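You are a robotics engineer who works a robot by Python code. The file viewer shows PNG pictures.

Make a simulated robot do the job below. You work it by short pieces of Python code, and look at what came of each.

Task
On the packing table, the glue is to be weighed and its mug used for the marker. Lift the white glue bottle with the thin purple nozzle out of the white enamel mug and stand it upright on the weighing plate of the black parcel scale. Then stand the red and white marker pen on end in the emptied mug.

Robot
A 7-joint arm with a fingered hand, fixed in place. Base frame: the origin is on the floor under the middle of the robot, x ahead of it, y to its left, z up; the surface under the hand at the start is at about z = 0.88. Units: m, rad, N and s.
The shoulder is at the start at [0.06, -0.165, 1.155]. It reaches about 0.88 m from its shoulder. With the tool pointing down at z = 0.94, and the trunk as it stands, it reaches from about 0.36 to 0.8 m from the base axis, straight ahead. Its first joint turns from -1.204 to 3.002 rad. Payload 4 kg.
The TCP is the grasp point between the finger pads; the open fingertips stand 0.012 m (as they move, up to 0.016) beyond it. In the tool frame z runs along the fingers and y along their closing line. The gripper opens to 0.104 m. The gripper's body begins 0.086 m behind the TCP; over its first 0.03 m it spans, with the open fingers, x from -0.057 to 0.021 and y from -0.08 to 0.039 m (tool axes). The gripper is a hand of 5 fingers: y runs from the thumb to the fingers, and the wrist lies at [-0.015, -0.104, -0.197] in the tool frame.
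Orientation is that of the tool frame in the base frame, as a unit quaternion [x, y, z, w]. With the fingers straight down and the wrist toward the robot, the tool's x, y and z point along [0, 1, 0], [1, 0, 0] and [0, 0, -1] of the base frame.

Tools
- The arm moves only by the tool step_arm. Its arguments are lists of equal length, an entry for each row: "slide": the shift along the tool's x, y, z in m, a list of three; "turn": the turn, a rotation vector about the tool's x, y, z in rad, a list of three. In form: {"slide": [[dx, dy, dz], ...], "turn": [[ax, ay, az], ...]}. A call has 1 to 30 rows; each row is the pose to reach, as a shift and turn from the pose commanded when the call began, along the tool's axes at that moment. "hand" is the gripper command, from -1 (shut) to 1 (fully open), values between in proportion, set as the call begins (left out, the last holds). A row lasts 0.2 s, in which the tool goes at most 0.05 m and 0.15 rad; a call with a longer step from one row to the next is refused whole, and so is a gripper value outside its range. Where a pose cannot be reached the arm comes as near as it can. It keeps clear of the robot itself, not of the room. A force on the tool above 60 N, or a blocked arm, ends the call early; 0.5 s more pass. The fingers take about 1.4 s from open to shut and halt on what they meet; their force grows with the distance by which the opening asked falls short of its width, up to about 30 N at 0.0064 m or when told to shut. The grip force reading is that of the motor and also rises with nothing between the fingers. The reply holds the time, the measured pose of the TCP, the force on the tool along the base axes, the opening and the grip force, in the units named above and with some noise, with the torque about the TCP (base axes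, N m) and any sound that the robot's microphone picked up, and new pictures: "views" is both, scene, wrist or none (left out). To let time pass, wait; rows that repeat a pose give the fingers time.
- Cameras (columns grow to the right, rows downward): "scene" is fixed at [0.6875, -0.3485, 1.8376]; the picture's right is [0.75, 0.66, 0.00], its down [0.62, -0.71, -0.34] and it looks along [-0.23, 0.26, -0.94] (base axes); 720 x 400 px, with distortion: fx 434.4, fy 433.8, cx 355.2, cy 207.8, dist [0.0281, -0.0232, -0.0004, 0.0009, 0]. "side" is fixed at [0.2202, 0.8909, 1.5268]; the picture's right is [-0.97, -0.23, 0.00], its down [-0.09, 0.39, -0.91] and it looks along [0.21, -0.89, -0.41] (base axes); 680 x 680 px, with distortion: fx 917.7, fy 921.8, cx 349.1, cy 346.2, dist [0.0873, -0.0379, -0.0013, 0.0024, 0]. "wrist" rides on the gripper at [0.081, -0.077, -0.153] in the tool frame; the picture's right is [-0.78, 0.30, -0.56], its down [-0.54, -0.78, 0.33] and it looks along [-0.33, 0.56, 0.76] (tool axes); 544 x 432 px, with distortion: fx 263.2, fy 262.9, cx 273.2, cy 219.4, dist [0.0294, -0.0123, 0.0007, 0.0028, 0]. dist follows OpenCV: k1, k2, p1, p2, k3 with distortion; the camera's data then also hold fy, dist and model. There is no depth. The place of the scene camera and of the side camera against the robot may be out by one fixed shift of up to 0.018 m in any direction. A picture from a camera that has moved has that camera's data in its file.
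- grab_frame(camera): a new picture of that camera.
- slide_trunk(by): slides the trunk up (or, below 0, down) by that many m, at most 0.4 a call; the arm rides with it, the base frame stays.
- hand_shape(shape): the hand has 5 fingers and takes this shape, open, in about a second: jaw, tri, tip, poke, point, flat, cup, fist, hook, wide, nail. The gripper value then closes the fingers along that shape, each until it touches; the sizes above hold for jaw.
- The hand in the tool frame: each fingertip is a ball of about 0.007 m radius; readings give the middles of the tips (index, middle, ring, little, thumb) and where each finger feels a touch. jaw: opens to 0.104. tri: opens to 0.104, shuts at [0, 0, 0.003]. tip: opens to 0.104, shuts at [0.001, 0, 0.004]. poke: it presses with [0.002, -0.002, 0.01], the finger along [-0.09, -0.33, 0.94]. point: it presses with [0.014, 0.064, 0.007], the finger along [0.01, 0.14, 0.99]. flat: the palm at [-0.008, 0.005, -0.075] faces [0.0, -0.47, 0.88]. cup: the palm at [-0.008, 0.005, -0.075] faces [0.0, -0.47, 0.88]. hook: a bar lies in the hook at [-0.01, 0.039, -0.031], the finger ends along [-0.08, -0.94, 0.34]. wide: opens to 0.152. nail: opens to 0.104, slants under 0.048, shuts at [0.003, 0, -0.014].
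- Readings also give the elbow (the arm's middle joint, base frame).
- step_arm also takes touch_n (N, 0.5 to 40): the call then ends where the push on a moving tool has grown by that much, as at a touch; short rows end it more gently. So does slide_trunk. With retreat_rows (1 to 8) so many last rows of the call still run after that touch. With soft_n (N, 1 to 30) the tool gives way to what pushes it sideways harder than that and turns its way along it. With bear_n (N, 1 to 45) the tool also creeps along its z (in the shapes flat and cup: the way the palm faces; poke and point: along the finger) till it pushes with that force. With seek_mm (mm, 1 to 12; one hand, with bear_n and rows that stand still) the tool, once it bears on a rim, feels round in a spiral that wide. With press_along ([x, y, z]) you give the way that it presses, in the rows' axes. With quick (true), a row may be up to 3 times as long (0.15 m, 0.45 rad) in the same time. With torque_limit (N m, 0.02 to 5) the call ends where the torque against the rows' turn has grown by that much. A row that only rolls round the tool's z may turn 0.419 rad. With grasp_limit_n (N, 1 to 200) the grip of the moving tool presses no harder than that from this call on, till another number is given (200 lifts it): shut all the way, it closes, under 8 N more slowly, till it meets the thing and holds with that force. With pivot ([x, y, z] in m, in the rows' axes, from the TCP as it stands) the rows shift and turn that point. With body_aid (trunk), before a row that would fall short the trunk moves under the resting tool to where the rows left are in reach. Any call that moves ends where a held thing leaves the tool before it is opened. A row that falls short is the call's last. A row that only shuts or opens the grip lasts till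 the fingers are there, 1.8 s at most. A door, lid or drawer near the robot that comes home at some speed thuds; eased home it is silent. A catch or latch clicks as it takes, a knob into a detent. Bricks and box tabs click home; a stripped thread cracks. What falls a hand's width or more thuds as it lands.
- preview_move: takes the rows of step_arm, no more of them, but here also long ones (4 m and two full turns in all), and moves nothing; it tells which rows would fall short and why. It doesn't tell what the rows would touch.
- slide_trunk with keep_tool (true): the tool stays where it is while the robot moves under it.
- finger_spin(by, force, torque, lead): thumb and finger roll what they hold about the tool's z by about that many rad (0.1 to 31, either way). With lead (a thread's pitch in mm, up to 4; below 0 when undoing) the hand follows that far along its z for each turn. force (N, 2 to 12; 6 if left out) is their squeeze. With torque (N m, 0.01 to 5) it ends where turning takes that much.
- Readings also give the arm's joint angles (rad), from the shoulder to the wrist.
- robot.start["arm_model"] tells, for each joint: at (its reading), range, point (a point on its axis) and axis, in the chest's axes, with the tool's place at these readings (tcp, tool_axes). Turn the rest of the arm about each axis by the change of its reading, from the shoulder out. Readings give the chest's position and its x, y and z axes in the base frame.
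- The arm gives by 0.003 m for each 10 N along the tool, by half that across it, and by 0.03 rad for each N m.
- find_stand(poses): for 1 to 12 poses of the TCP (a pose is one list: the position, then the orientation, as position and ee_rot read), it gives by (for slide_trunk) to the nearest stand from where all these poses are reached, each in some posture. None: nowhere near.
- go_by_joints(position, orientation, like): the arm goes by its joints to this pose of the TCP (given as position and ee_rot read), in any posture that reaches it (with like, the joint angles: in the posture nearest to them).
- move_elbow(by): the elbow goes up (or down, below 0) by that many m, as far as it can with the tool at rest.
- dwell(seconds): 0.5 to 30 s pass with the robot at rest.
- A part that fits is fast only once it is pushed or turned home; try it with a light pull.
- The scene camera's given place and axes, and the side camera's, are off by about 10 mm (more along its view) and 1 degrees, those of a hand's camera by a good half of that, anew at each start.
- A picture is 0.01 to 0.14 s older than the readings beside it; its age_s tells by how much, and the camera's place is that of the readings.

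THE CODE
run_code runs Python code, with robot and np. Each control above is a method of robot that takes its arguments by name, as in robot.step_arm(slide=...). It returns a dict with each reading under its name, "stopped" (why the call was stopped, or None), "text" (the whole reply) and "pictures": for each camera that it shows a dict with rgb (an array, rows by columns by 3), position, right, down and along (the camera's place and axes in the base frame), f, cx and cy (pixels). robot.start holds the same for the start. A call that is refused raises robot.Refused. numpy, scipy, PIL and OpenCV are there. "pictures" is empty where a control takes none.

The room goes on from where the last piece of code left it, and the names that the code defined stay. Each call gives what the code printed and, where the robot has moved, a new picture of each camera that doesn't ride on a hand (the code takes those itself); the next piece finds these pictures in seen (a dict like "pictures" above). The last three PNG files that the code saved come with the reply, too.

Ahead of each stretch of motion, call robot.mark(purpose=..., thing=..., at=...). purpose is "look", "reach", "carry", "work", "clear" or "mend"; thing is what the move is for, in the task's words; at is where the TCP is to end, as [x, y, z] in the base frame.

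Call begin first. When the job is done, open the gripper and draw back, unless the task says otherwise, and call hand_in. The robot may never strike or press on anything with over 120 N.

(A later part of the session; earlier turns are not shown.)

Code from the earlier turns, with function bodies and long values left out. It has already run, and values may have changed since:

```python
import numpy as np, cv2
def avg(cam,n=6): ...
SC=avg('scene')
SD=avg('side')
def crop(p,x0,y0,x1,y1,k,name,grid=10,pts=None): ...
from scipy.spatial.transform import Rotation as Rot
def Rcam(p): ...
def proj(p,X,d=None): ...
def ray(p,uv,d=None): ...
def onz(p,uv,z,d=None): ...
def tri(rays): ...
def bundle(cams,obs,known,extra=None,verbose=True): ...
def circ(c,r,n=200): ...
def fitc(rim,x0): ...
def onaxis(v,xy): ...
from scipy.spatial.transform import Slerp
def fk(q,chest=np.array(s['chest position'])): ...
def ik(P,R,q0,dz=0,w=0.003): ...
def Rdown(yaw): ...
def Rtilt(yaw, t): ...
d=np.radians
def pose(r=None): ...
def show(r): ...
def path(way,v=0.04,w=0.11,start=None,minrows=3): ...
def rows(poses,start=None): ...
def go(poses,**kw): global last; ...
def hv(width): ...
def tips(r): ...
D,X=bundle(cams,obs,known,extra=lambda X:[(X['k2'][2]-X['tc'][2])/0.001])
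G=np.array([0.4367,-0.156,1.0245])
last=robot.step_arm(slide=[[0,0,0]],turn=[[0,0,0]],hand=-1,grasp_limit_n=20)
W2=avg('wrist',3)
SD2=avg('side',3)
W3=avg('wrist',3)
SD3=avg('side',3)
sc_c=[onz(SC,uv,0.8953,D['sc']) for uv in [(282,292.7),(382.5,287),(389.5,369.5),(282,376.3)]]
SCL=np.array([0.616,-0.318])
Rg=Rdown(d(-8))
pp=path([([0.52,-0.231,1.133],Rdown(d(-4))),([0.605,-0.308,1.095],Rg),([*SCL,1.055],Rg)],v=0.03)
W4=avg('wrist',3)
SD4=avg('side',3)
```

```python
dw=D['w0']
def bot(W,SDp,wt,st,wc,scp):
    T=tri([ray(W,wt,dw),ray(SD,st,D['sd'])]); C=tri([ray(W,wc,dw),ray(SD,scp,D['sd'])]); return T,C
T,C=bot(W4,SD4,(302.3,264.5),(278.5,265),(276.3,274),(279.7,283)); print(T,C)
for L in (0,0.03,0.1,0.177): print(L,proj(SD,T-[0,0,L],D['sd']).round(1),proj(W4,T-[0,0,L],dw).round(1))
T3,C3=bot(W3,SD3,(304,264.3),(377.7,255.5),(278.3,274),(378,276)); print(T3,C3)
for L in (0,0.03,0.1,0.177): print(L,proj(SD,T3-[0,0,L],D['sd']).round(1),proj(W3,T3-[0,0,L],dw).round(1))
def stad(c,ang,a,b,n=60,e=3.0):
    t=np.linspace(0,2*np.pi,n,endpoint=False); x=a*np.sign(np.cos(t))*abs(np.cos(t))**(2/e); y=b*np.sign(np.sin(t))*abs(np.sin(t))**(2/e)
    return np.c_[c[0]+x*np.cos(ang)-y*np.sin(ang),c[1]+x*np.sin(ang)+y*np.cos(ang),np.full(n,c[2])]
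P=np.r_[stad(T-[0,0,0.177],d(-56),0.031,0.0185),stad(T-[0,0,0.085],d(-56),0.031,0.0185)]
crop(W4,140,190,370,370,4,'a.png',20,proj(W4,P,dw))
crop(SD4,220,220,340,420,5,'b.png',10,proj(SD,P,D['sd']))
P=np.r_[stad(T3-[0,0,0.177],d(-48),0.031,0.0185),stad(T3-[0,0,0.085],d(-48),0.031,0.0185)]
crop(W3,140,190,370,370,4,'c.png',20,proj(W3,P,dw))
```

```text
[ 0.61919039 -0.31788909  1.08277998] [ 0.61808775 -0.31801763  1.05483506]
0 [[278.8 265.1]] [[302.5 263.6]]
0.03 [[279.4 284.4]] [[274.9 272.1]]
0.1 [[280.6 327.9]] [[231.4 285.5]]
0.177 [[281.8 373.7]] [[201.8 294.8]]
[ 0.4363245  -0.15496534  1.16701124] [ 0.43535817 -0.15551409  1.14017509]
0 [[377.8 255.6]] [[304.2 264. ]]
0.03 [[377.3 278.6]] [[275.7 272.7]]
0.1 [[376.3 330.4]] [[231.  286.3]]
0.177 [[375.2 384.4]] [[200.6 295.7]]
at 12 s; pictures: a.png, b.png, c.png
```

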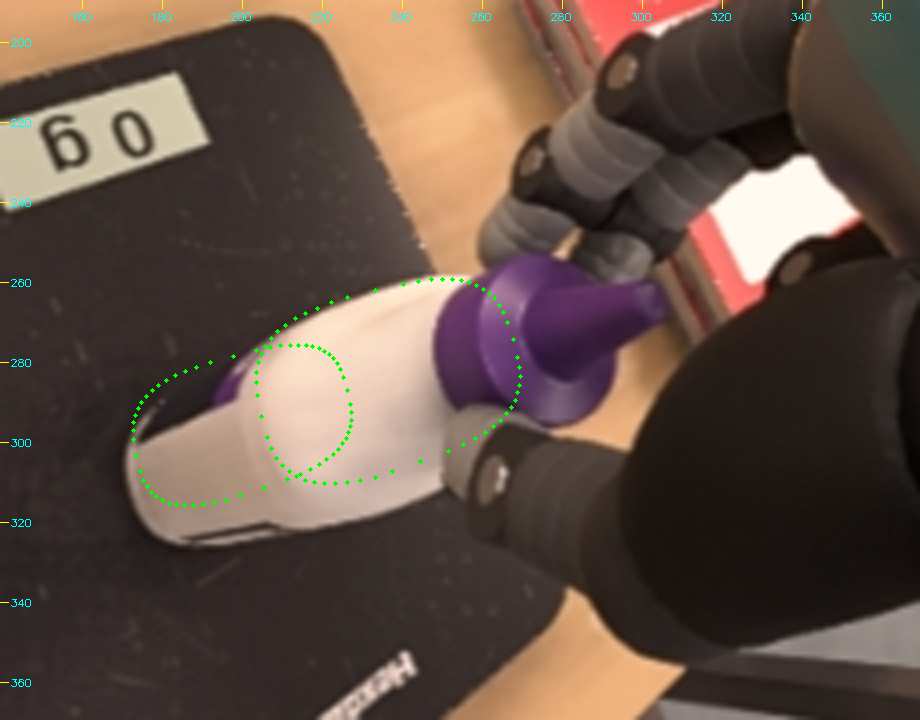

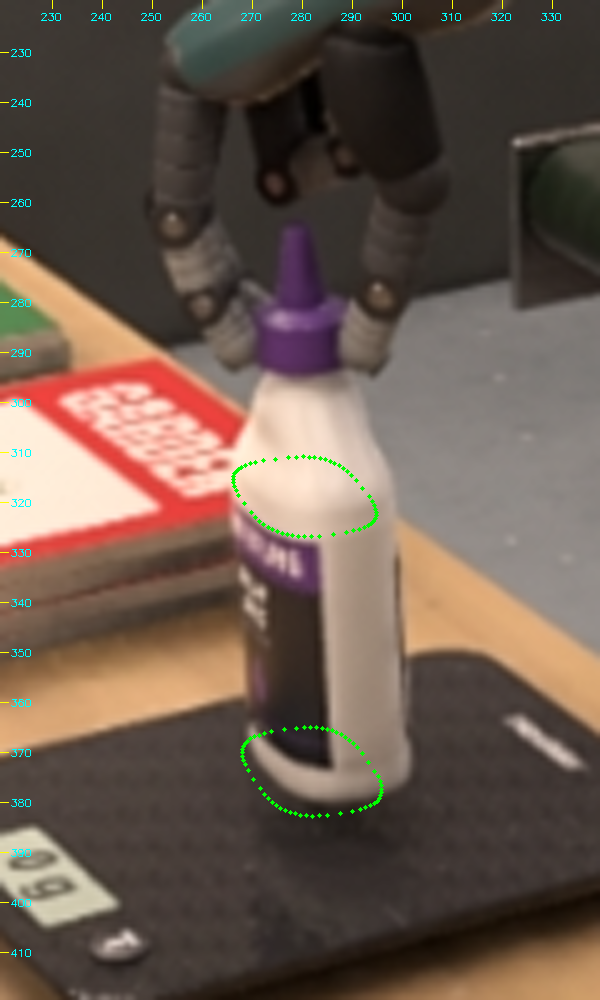

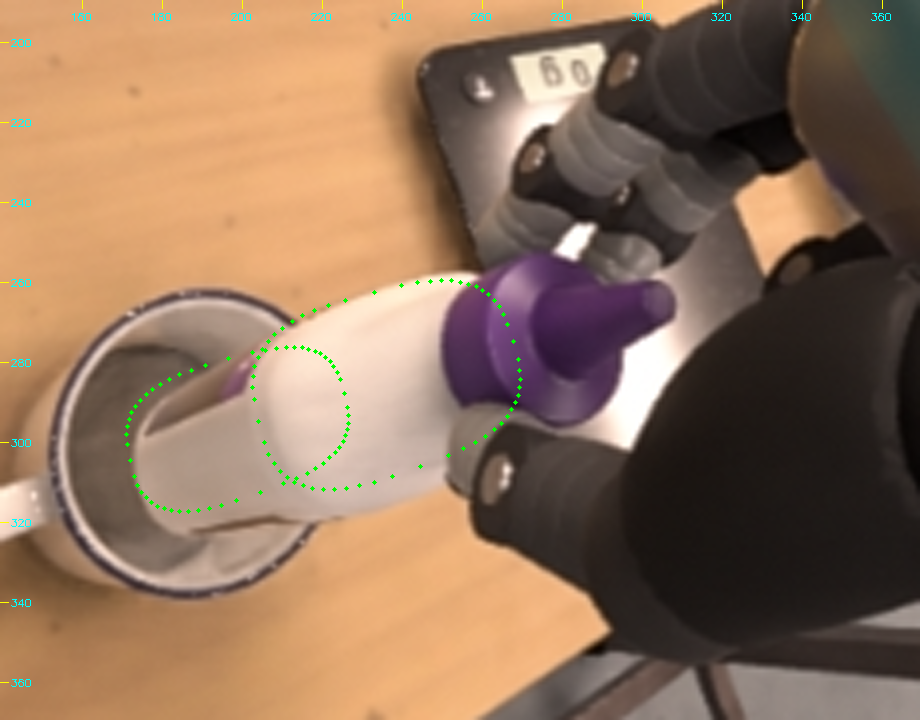

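```python
P,R=pose()
Rc=Rot.from_rotvec([d(0.4),d(-2.1),0]).as_matrix()@R
sl=Slerp([0,1],Rot.from_matrix([R,Rc]))
dz=[0.003,0.006,0.009,0.0115,0.0135,0.0155,0.0175,0.0195,0.0215]
pp=[(P-[0,0,z],sl(min(1,(i+1)/3)).as_matrix()) for i,z in enumerate(dz)]
go(pp,touch_n=2.5); print(last['text'][:300])
W5=avg('wrist',3);SD5=avg('side',3)
crop(W5,110,190,370,370,4,'a.png',20)
crop(SD5,200,220,340,420,5,'b.png',10)
```

```text
stopped stopped in row 7: the force on the tool changed by as much as was asked; the commanded pose now lies on the row's line, as far along as the tool got
clock 14.2
position [0.6172, -0.3173, 1.0406]
ee_rot [0.755, 0.656, 0.013, 0.005]
force [0.2, -0.9, -2.7]
moment [0.02, -0.01, 0.01]
grip_width 0.0194
grip_force 20.4
fingertips [[0.0089, 0.0172, 0.004], [-0.0082, 0.0161, 0.004], [-0.0252, -0.0055, -0.0648], [-0.0373, -0.0049, -0.0699], [0.0008, -0.0189, 0.0028]]
joint angles [1.679, 1.117, -1.457, 1.658, -1.929, 1.248, -2.421]
elbow [0.2226, -0.4612, 1.1717]
chest position [0.0035, -0.0033, 1.1511]
touch [[0.0074, 0.0129, 0.0044], [-0.0072, 0.0129, 0.0039], None, None, [0.0008, -0.0155, 0.0029]]
joints allow a turn about the tool's z of [2.443, -0.349]
stopped in row 7 the force on the tool changed by as much as was asked; the commanded pose now lies on the row's line, as far along as the tool got
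clock: 14.2
position: [0.6172, -0.3173, 1.0406]
ee_rot: [0.755, 0.656, 0.013, 0.005]
force: [0.2, -0.9, -2.7]
moment: [0.02, -0.01, 0.01]
grip_width: 0.0194
grip_force: 20.4
shape: tri
fingertips: [[0.0089, 0.0172, 0.004], [-0.0082, 0.0161, 0.004], [-0.0252, -0.0055, -0.0648], [-0.0373, -0.0049, -0.
at 14 s; pictures: scene, side, a.png, b.png
```

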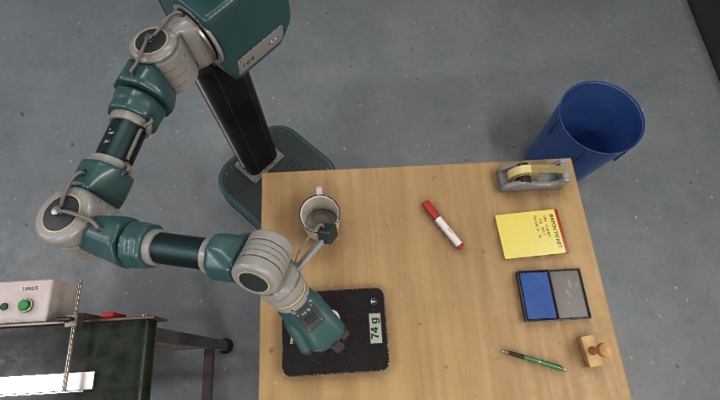

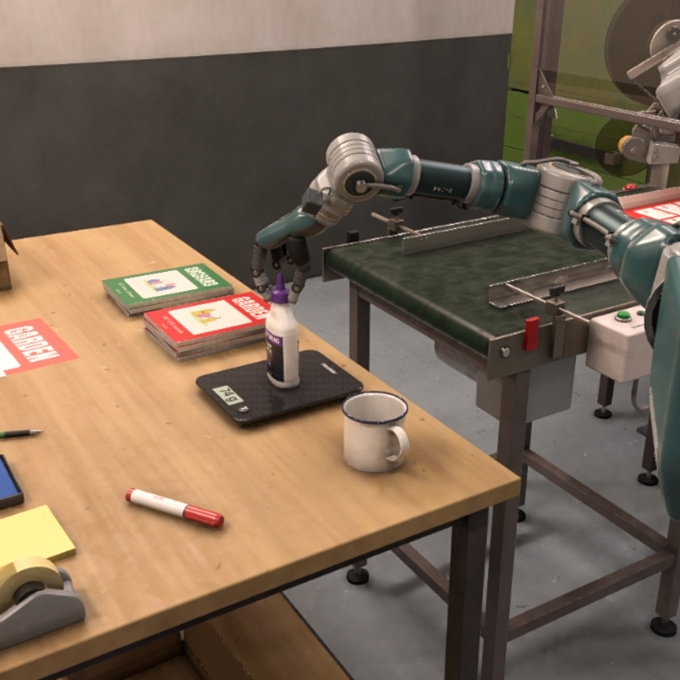

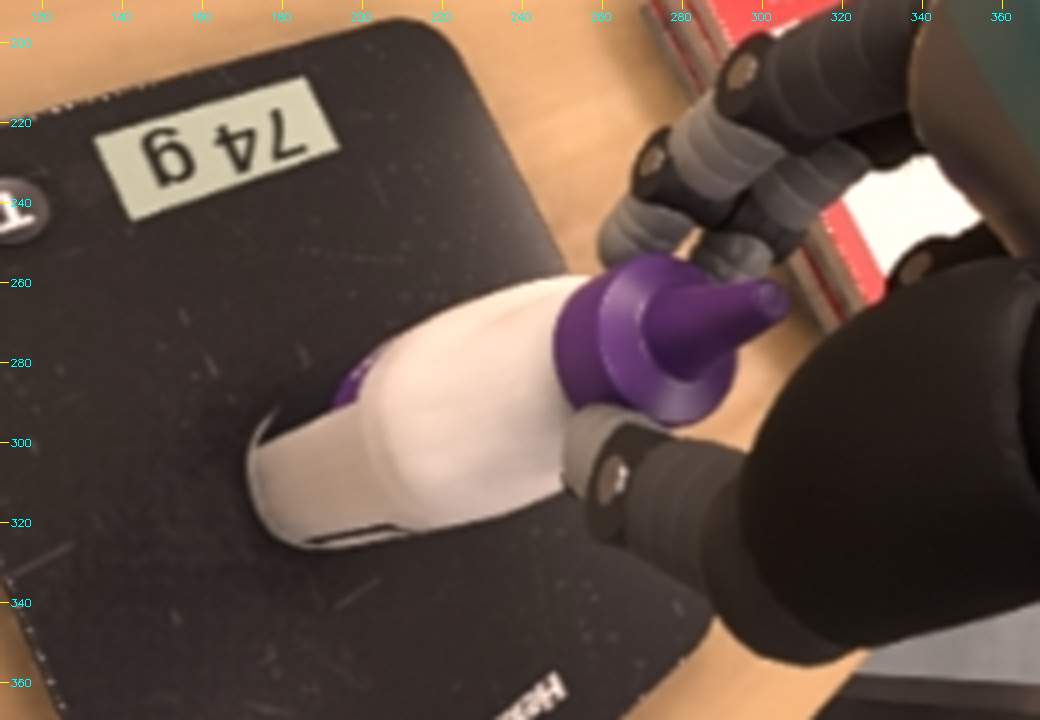

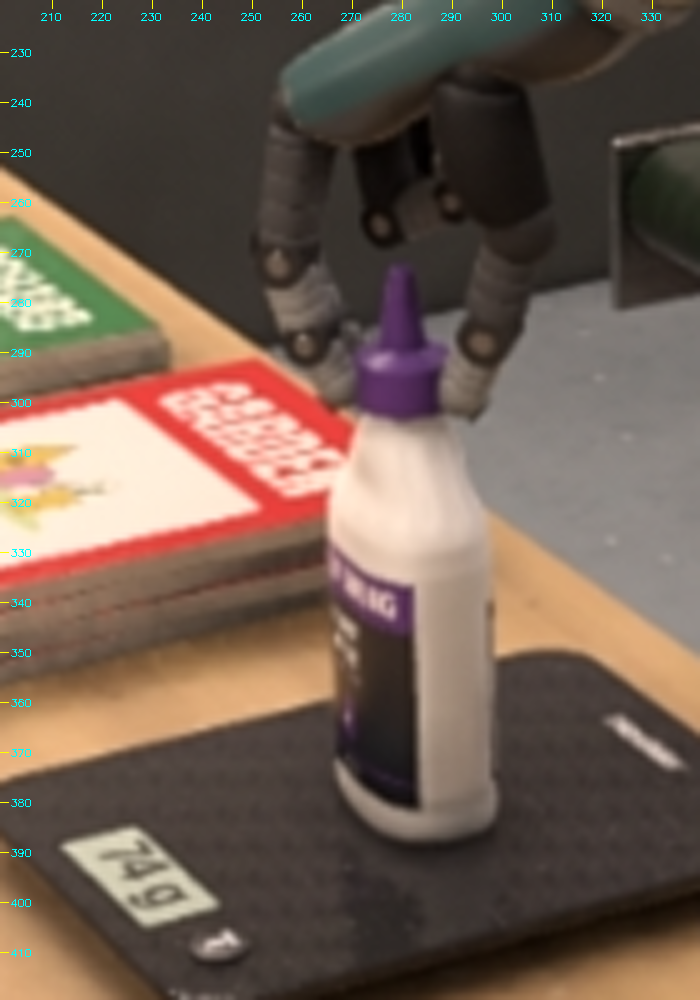

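```python
hdir=(X['mtail']-X['mcap']); hdir[2]=0; Lm=np.linalg.norm(hdir); hdir/=Lm
yawm=np.arctan2(hdir[1],hdir[0])+np.pi/2; print(Lm,np.degrees(yawm))
TM=d(-42); Rm=Rtilt(yawm,TM)
gp=X['mcap']+hdir*0.024; print(gp)
P,R=pose()
way=[(P+[0,0,0.068],R),([0.61,-0.20,1.115],Rtilt(d(10),d(-9))),([0.597,-0.04,1.045],Rtilt(d(52),d(-30))),([gp[0]-0.008,gp[1],0.95],Rm)]
pp=path(way,v=0.036,w=0.12)
print(len(pp),robot.preview_move(**rows(pp))['text'])
q=np.array(last['joint angles'])
for Pp,Rp in pp:
    q,e,pts=ik(Pp,Rp,q); print(Pp.round(3),q.round(2),round(e,4),pts[3].round(2),pts[5].round(2))
```

```text
0.1354629111005559 77.70462727262995
[0.60543575 0.04010182 0.88634544]
19 every row is in reach
fingertips at the last pose, as now bent (base frame): [[0.597, 0.057, 0.941], [0.609, 0.053, 0.953], [0.571, 0.04, 1.015], [0.576, 0.039, 1.027], [0.594, 0.021, 0.947]]
[ 0.617 -0.317  1.052] [ 1.68  1.11 -1.45  1.63 -1.91  1.25 -2.44] 0.0 [ 0.23 -0.46  1.18] [ 0.51 -0.32  1.25]
[ 0.617 -0.317  1.075] [ 1.72  1.1  -1.44  1.61 -1.89  1.3  -2.46] 0.0 [ 0.23 -0.46  1.18] [ 0.51 -0.32  1.27]
[ 0.617 -0.309  1.101] [ 1.77  1.07 -1.42  1.59 -1.87  1.35 -2.49] 0.0 [ 0.24 -0.45  1.19] [ 0.51 -0.31  1.3 ]
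[ 0.615 -0.283  1.11 ] [ 1.79  1.02 -1.42  1.61 -1.86  1.38 -2.52] 0.0 [ 0.25 -0.44  1.2 ] [ 0.51 -0.29  1.31]
[ 0.613 -0.249  1.112] [ 1.8   0.97 -1.43  1.64 -1.87  1.4  -2.54] 0.0 [ 0.26 -0.43  1.21] [ 0.51 -0.25  1.31]
[ 0.611 -0.216  1.113] [ 1.81  0.91 -1.44  1.67 -1.87  1.41 -2.56] 0.0 [ 0.28 -0.42  1.21] [ 0.5  -0.22  1.31]
[ 0.609 -0.188  1.109] [ 1.8   0.87 -1.44  1.7  -1.88  1.4  -2.6 ] 0.0 [ 0.29 -0.41  1.21] [ 0.5  -0.19  1.3 ]
[ 0.607 -0.166  1.1  ] [ 1.79  0.85 -1.46  1.74 -1.91  1.36 -2.63] 0.0 [ 0.29 -0.41  1.21] [ 0.49 -0.17  1.29]
[ 0.605 -0.143  1.09 ] [ 1.78  0.82 -1.47  1.78 -1.94  1.32 -2.67] 0.0 [ 0.3  -0.4   1.21] [ 0.49 -0.15  1.28]
[ 0.604 -0.121  1.08 ] [ 1.76  0.8  -1.48  1.81 -1.97  1.29 -2.72] 0.0 [ 0.31 -0.39  1.2 ] [ 0.48 -0.13  1.27]
[ 0.602 -0.099  1.071] [ 1.75  0.77 -1.5   1.84 -2.    1.25 -2.76] 0.0 [ 0.31 -0.39  1.2 ] [ 0.48 -0.12  1.26]
[ 0.6   -0.077  1.061] [ 1.73  0.73 -1.51  1.86 -2.04  1.22 -2.81] 0.0 [ 0.32 -0.38  1.2 ] [ 0.47 -0.1   1.24]
[ 0.598 -0.054  1.051] [ 1.72  0.7  -1.53  1.87 -2.07  1.18 -2.86] 0.0 [ 0.33 -0.37  1.2 ] [ 0.47 -0.08  1.23]
[ 0.597 -0.034  1.036] [ 1.7   0.67 -1.55  1.89 -2.12  1.13 -2.91] 0.0 [ 0.34 -0.36  1.19] [ 0.46 -0.07  1.21]
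[ 0.597 -0.015  1.015] [ 1.66  0.65 -1.58  1.9  -2.19  1.05 -2.95] 0.0 [ 0.34 -0.36  1.18] [ 0.46 -0.06  1.19]
[0.597 0.003 0.994] [ 1.64  0.63 -1.64  1.91 -2.26  0.96 -2.98] 0.0 [ 0.34 -0.35  1.17] [ 0.46 -0.05  1.16]
[0.597 0.022 0.972] [ 1.65  0.61 -1.74  1.9  -2.33  0.84 -2.98] 0.0 [ 0.35 -0.34  1.18] [ 0.46 -0.04  1.13]
[0.597 0.034 0.957] [ 1.66  0.58 -1.8   1.89 -2.38  0.77 -2.98] 0.0 [ 0.35 -0.34  1.18] [ 0.46 -0.04  1.12]
[0.597 0.04  0.95 ] [ 1.65  0.57 -1.82  1.88 -2.41  0.73 -2.98] 0.0 [ 0.36 -0.33  1.18] [ 0.46 -0.04  1.11]
at 14 s; pictures: scene, side
```

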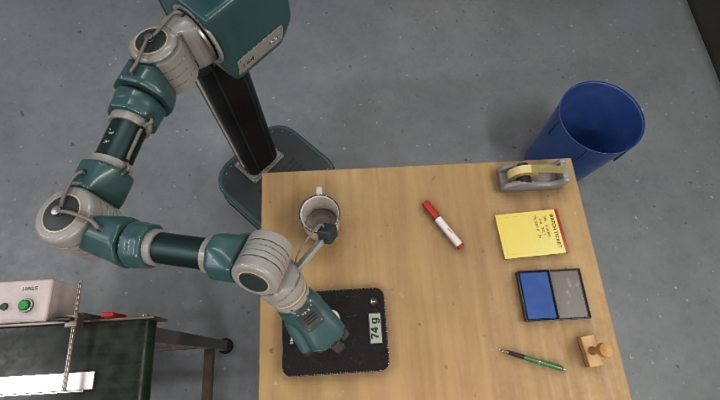

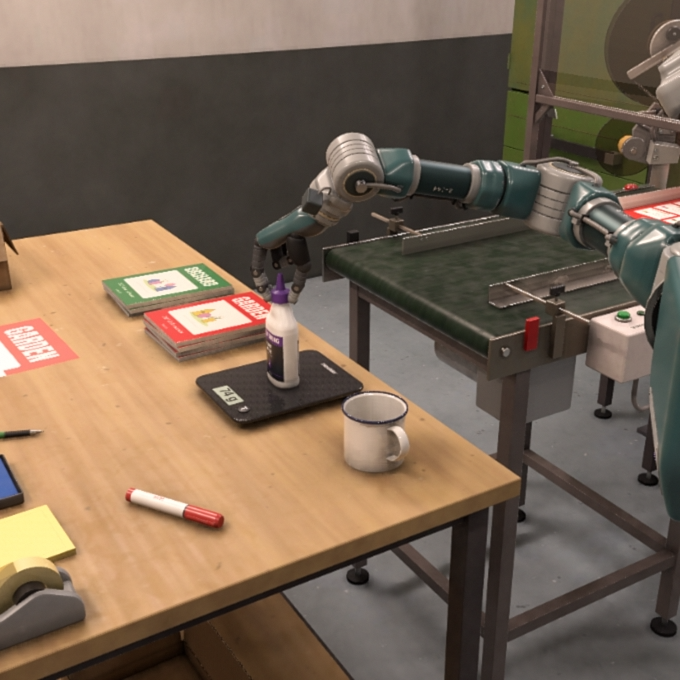

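```python
robot.mark(purpose='clear',thing='white glue bottle',at=[0.617,-0.317,1.108])
last=robot.step_arm(slide=[[0,0,0]],turn=[[0,0,0]],hand=hv(0.06)); show(last)
W5=avg('wrist',3);SD5=avg('side',3)
crop(W5,110,190,370,370,4,'a.png',20)
crop(SD5,200,220,340,420,4,'b.png',10)
```

```text
stopped None
clock 15.9
position [0.6171, -0.317, 1.0407]
ee_rot [0.755, 0.656, 0.013, 0.005]
force [-0.3, 0.0, 1.0]
moment [-0.01, -0.01, 0.03]
grip_width 0.0599
grip_force 0.0
fingertips [[0.0084, 0.0369, 0.0035], [-0.0087, 0.0374, 0.0037], [-0.0245, -0.0074, -0.0562], [-0.0369, -0.0084, -0.0622], [-0.0008, -0.0383, 0.0029]]
joint angles [1.677, 1.117, -1.457, 1.658, -1.929, 1.248, -2.421]
elbow [0.2283, -0.4612, 1.1722]
chest position [0.0029, -0.0041, 1.1506]
mean force [-0.1, -0.17, -0.41]
joints allow a turn about the tool's z of [2.443, -0.349]
at 16 s; pictures: scene, side, a.png, b.png
```

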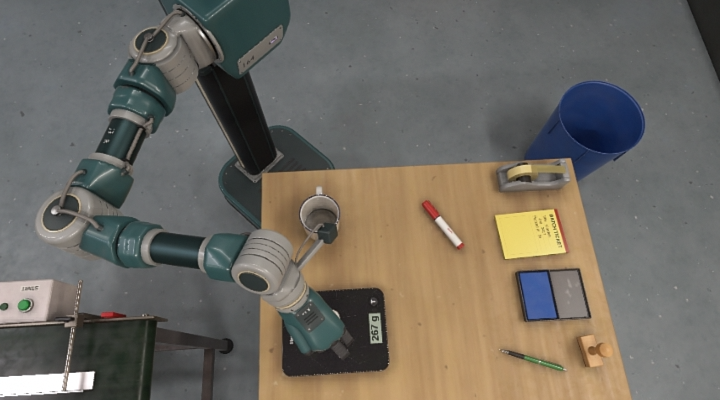

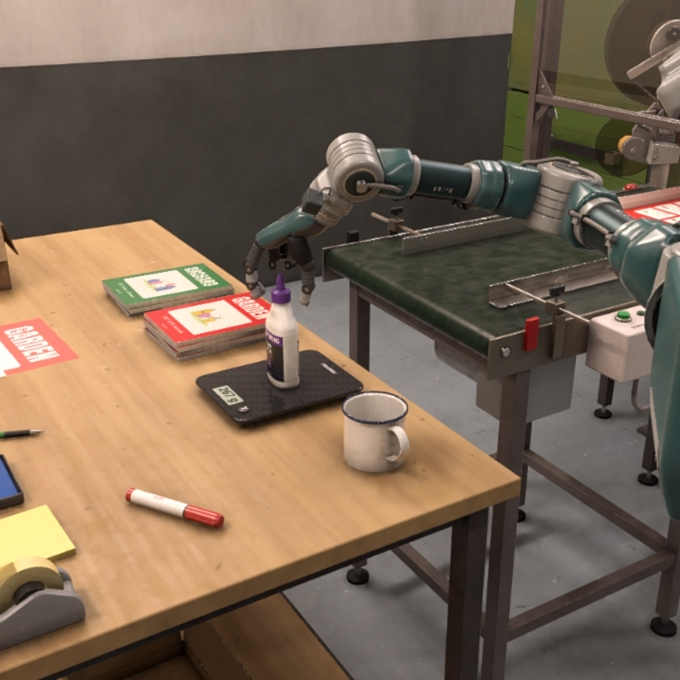

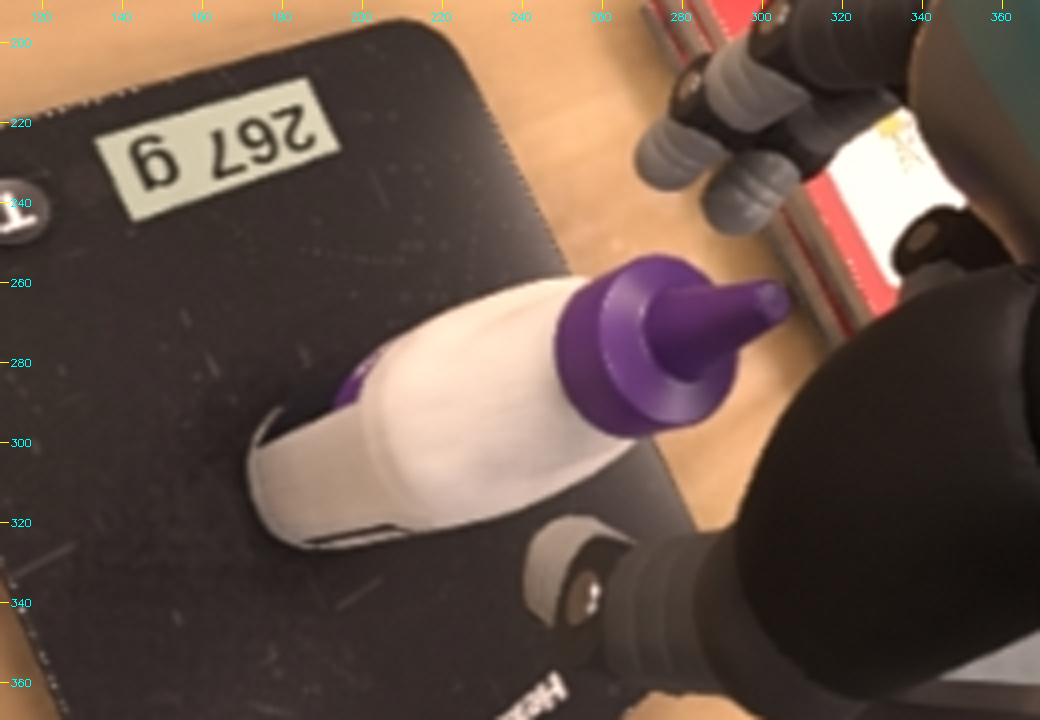

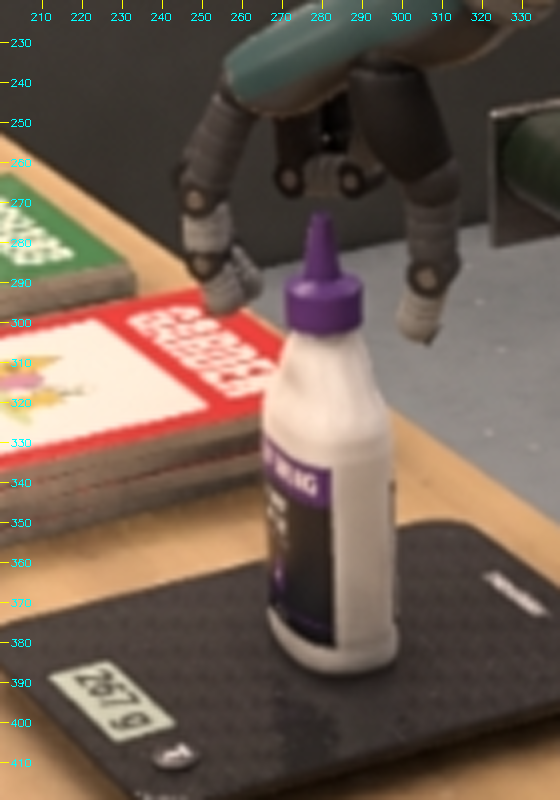

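```python
P,R=pose()
go(path([(P+[0,0.002,0.066],R)],v=0.035))
TM=d(-45); Rm=Rtilt(yawm,TM)
robot.mark(purpose='reach',thing='red and white marker pen',at=[gp[0]-0.003,gp[1],0.89])
last=robot.hand_shape(shape='tip'); print(last['fingertips'])
way=[([0.61,-0.21,1.11],Rtilt(d(7),d(-9))),([0.597,-0.04,1.04],Rtilt(d(50),d(-32))),([gp[0]-0.008,gp[1],0.94],Rm)]
pp=path(way,v=0.036,w=0.12)
pv=robot.preview_move(**rows(pp))['text']; print(len(pp),pv)
if 'every row' in pv:
    go(pp,hand=hv(0.05))
W6=avg('wrist');SD6=avg('side');SC6=avg('scene');R6=last
crop(W6,0,0,544,432,2,'a.png',20)
crop(SD6,110,380,330,560,5,'b.png',10)
```

```text
stopped None
clock 17.1
position [0.6145, -0.3145, 1.106]
ee_rot [0.755, 0.656, 0.013, 0.005]
force [0.3, -0.5, 0.5]
moment [-0.03, 0.02, 0.02]
grip_width 0.0602
grip_force 0.0
fingertips [[0.0084, 0.0369, 0.0035], [-0.0087, 0.0374, 0.0037], [-0.0245, -0.0074, -0.0562], [-0.0369, -0.0084, -0.0622], [-0.0008, -0.0383, 0.0029]]
joint angles [1.777, 1.073, -1.4, 1.597, -1.866, 1.382, -2.477]
elbow [0.2367, -0.4567, 1.1899]
chest position [0.003, -0.0041, 1.1506]
joints allow a turn about the tool's z of [2.269, -0.349]
[[0.0007, 0.0572, 0.0026], [-0.0096, -0.0037, -0.043], [-0.0245, -0.0074, -0.0562], [-0.0369, -0.0084, -0.0622], [0.0006, -0.0592, 0.0022]]
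17 every row is in reach
fingertips at the last pose, as now bent (base frame): [[0.613, 0.096, 0.94], [0.572, 0.041, 0.98], [0.576, 0.037, 0.998], [0.579, 0.035, 1.01], [0.588, -0.019, 0.94]]
stopped None
clock 22.7
position [0.5988, 0.0388, 0.9401]
ee_rot [0.099, 0.918, -0.04, 0.382]
force [-0.2, 0.3, 0.6]
moment [-0.02, 0.01, 0.0]
grip_width 0.049
grip_force 0.1
fingertips [[0.0007, 0.0314, 0.0046], [-0.0091, -0.0041, -0.0469], [-0.0254, -0.0071, -0.0554], [-0.0369, -0.0084, -0.0622], [0.0004, -0.0331, 0.0029]]
joint angles [1.703, 0.55, -1.925, 1.911, -2.567, 0.717, -2.829]
elbow [0.3567, -0.3257, 1.1859]
chest position [0.0031, -0.0015, 1.153]
joints allow a turn about the tool's z of [0.175, -0.349]
at 23 s; pictures: scene, side, a.png, b.png
```

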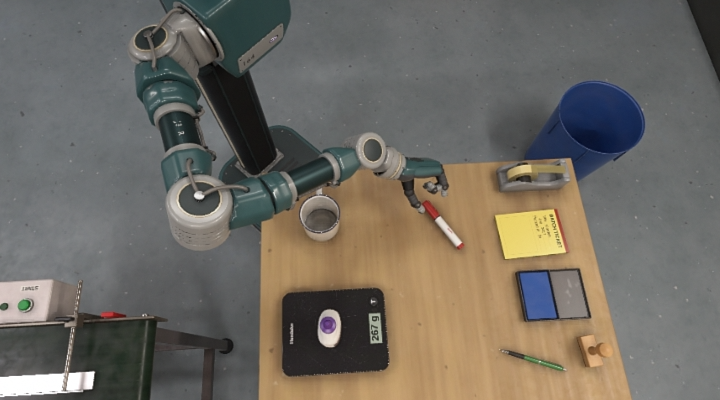

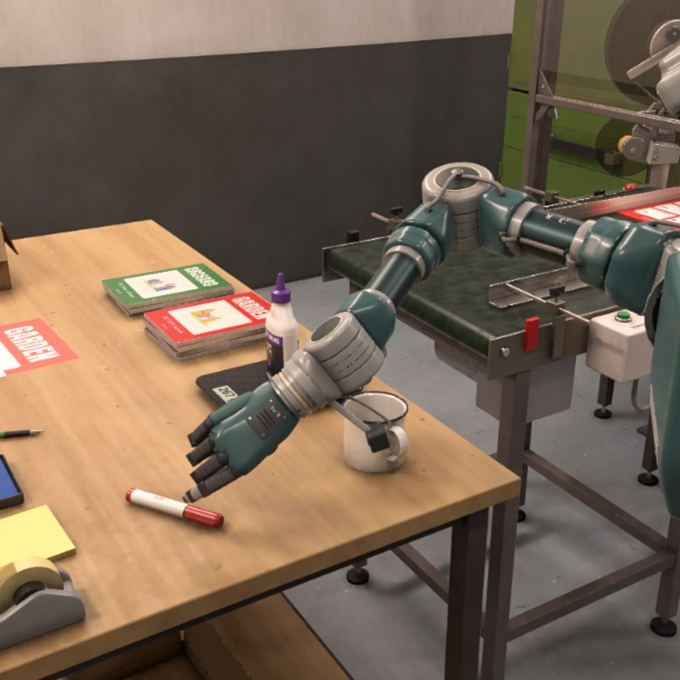

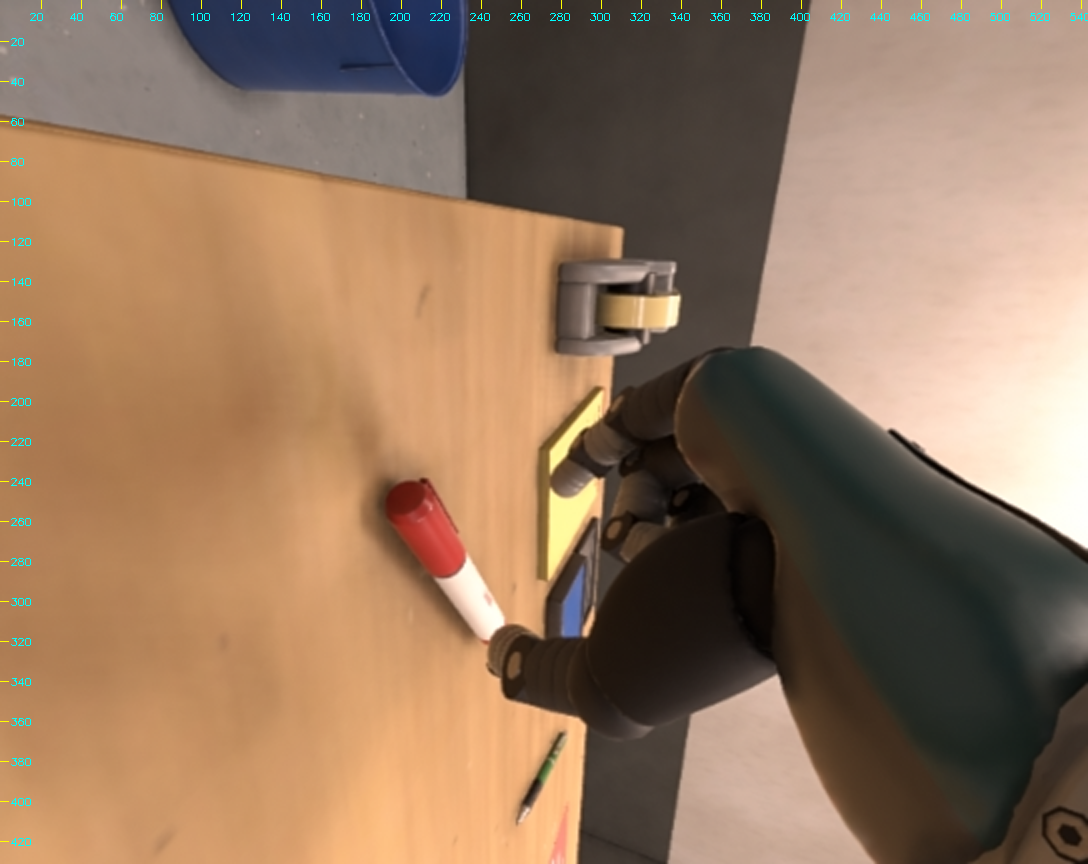

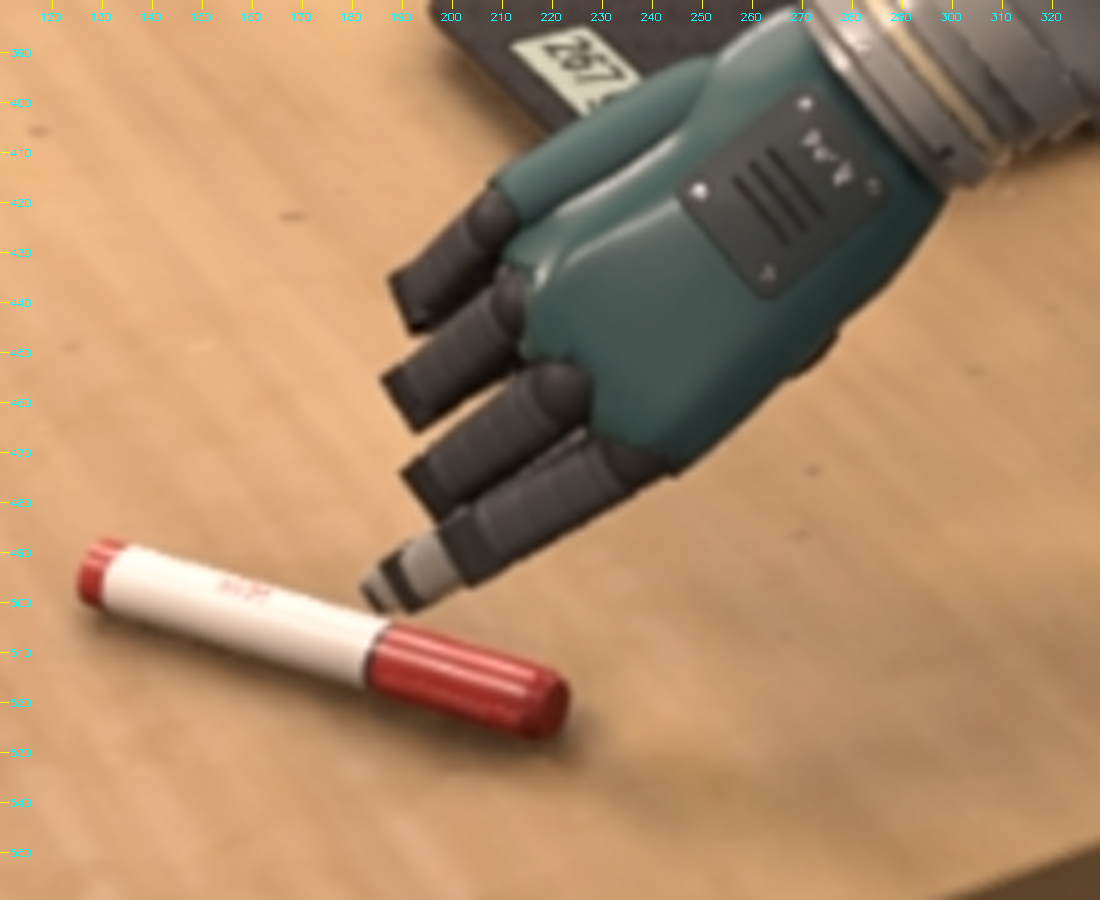

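```python
def ring(c,ax,r,n=36):
    ax=ax/np.linalg.norm(ax); a=np.cross(ax,[0.3,0.2,0.93]);a/=np.linalg.norm(a);b=np.cross(ax,a); t=np.linspace(0,2*np.pi,n,endpoint=False)
    return c+r*(np.outer(np.cos(t),a)+np.outer(np.sin(t),b))
Pm=np.r_[ring(X['mcap'],hdir,0.008),ring(X['mjun'],hdir,0.0095),ring(X['mtail'],hdir,0.008),[X['y1'],X['y2'],X['tc2'],X['y4'],X['pent']],tips(R6)]
crop(W6,180,215,300,345,8,'a.png',10)
crop(W6,180,215,300,345,8,'b.png',10,proj(W6,Pm,dw))
crop(SC6,395,165,475,255,10,'c.png',10,proj(SC,Pm,D['sc']))
print(proj(W6,np.array([X[k] for k in('y1','y2','tc2','y4','pent','pene')]),dw).round(1))
print(W6['position'])
```

```text
[[273.5 223. ]
 [272.2 288.1]
 [310.9 112.4]
 [301.2 191.6]
 [255.4 409.2]
 [281.3 363.2]]
[ 4.214e-01 -7.000e-04  9.901e-01]
at 23 s; pictures: a.png, b.png, c.png
```

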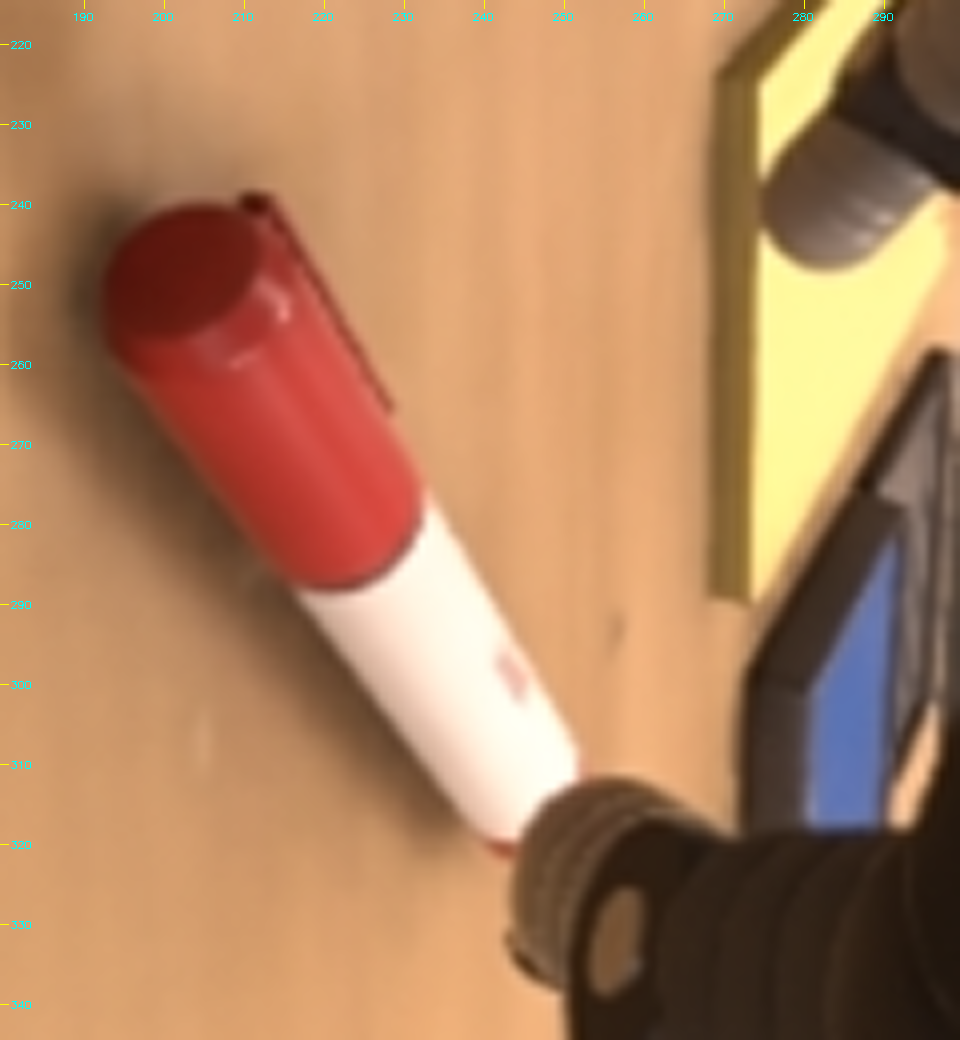

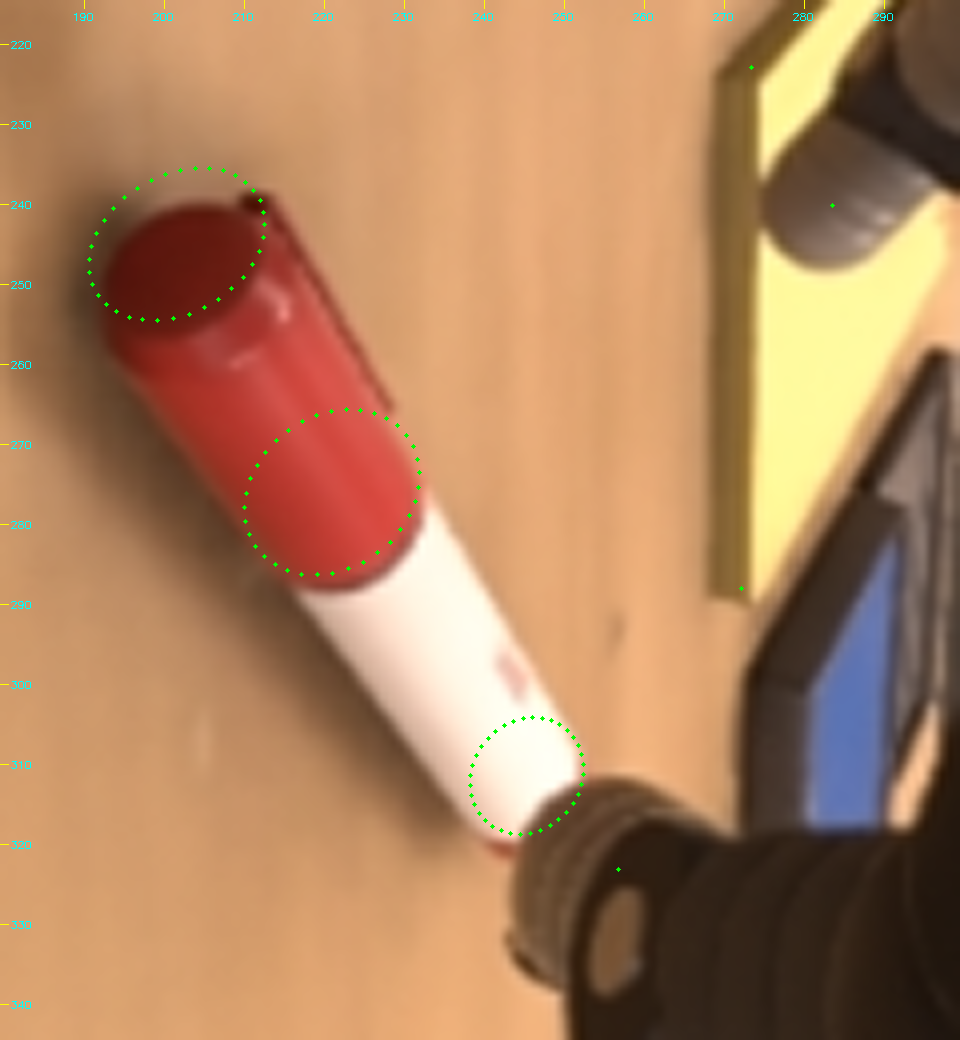

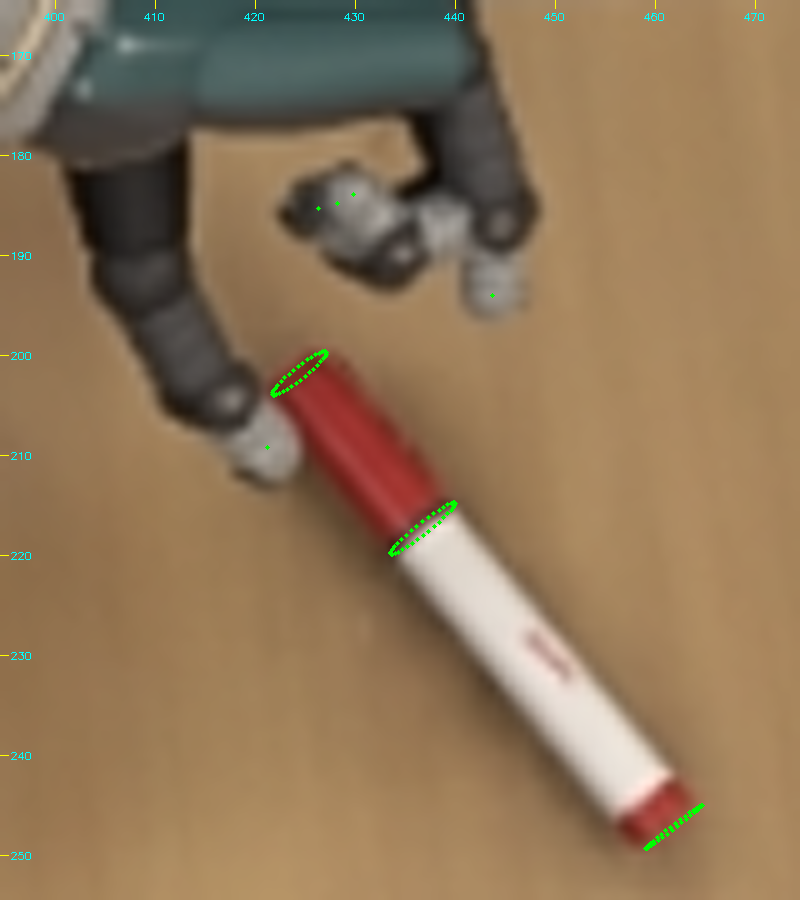

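```python
yv=Rm[:,1]
gp=X['mcap']+hdir*0.029-yv*0.0007; gp[2]=0.8865
tipc=np.array([0.0005,-0.0008,0.0037])
Gm=gp-Rm@tipc; print(Gm)
robot.mark(purpose='reach',thing='red and white marker pen',at=Gm.tolist())
pp=path([(Gm+[0,0,0.012],Rm),(Gm,Rm)],v=0.012)
print(robot.preview_move(**rows(pp))['text'])
go(pp,touch_n=4)
print(tips(last).round(4),gp)
W7=avg('wrist');SD7=avg('side');SC7=avg('scene');R7=last
crop(W7,215,205,355,355,7,'a.png',10)
crop(SD7,110,440,270,560,6,'b.png',10)
crop(SC7,395,165,475,255,10,'c.png',10)
```

```text
[0.60813152 0.03961663 0.88946985]
every row is in reach
fingertips at the last pose, as now bent (base frame): [[0.619, 0.07, 0.888], [0.582, 0.041, 0.93], [0.587, 0.037, 0.947], [0.589, 0.036, 0.96], [0.604, 0.007, 0.888]]
stopped None
clock 25.2
position [0.6095, 0.0392, 0.8915]
ee_rot [0.099, 0.918, -0.04, 0.381]
force [-0.6, -0.1, -0.7]
moment [-0.01, 0.07, -0.01]
grip_width 0.049
grip_force 0.1
fingertips [[0.0007, 0.0314, 0.0046], [-0.0091, -0.0041, -0.0469], [-0.0254, -0.0071, -0.0554], [-0.0369, -0.0084, -0.0622], [0.0004, -0.0331, 0.0029]]
joint angles [1.581, 0.527, -1.927, 1.833, -2.697, 0.684, -2.796]
elbow [0.3622, -0.3185, 1.1511]
chest position [0.0032, -0.0014, 1.153]
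joints allow a turn about the tool's z of [0.175, -0.349]
[[0.6189 0.0693 0.8878]
 [0.5824 0.0408 0.9311]
 [0.5872 0.0367 0.9486]
 [0.5901 0.0347 0.9615]
 [0.6042 0.0065 0.8891]] [0.610172   0.03835312 0.8865    ]
at 25 s; pictures: scene, side, a.png, b.png, c.png
```

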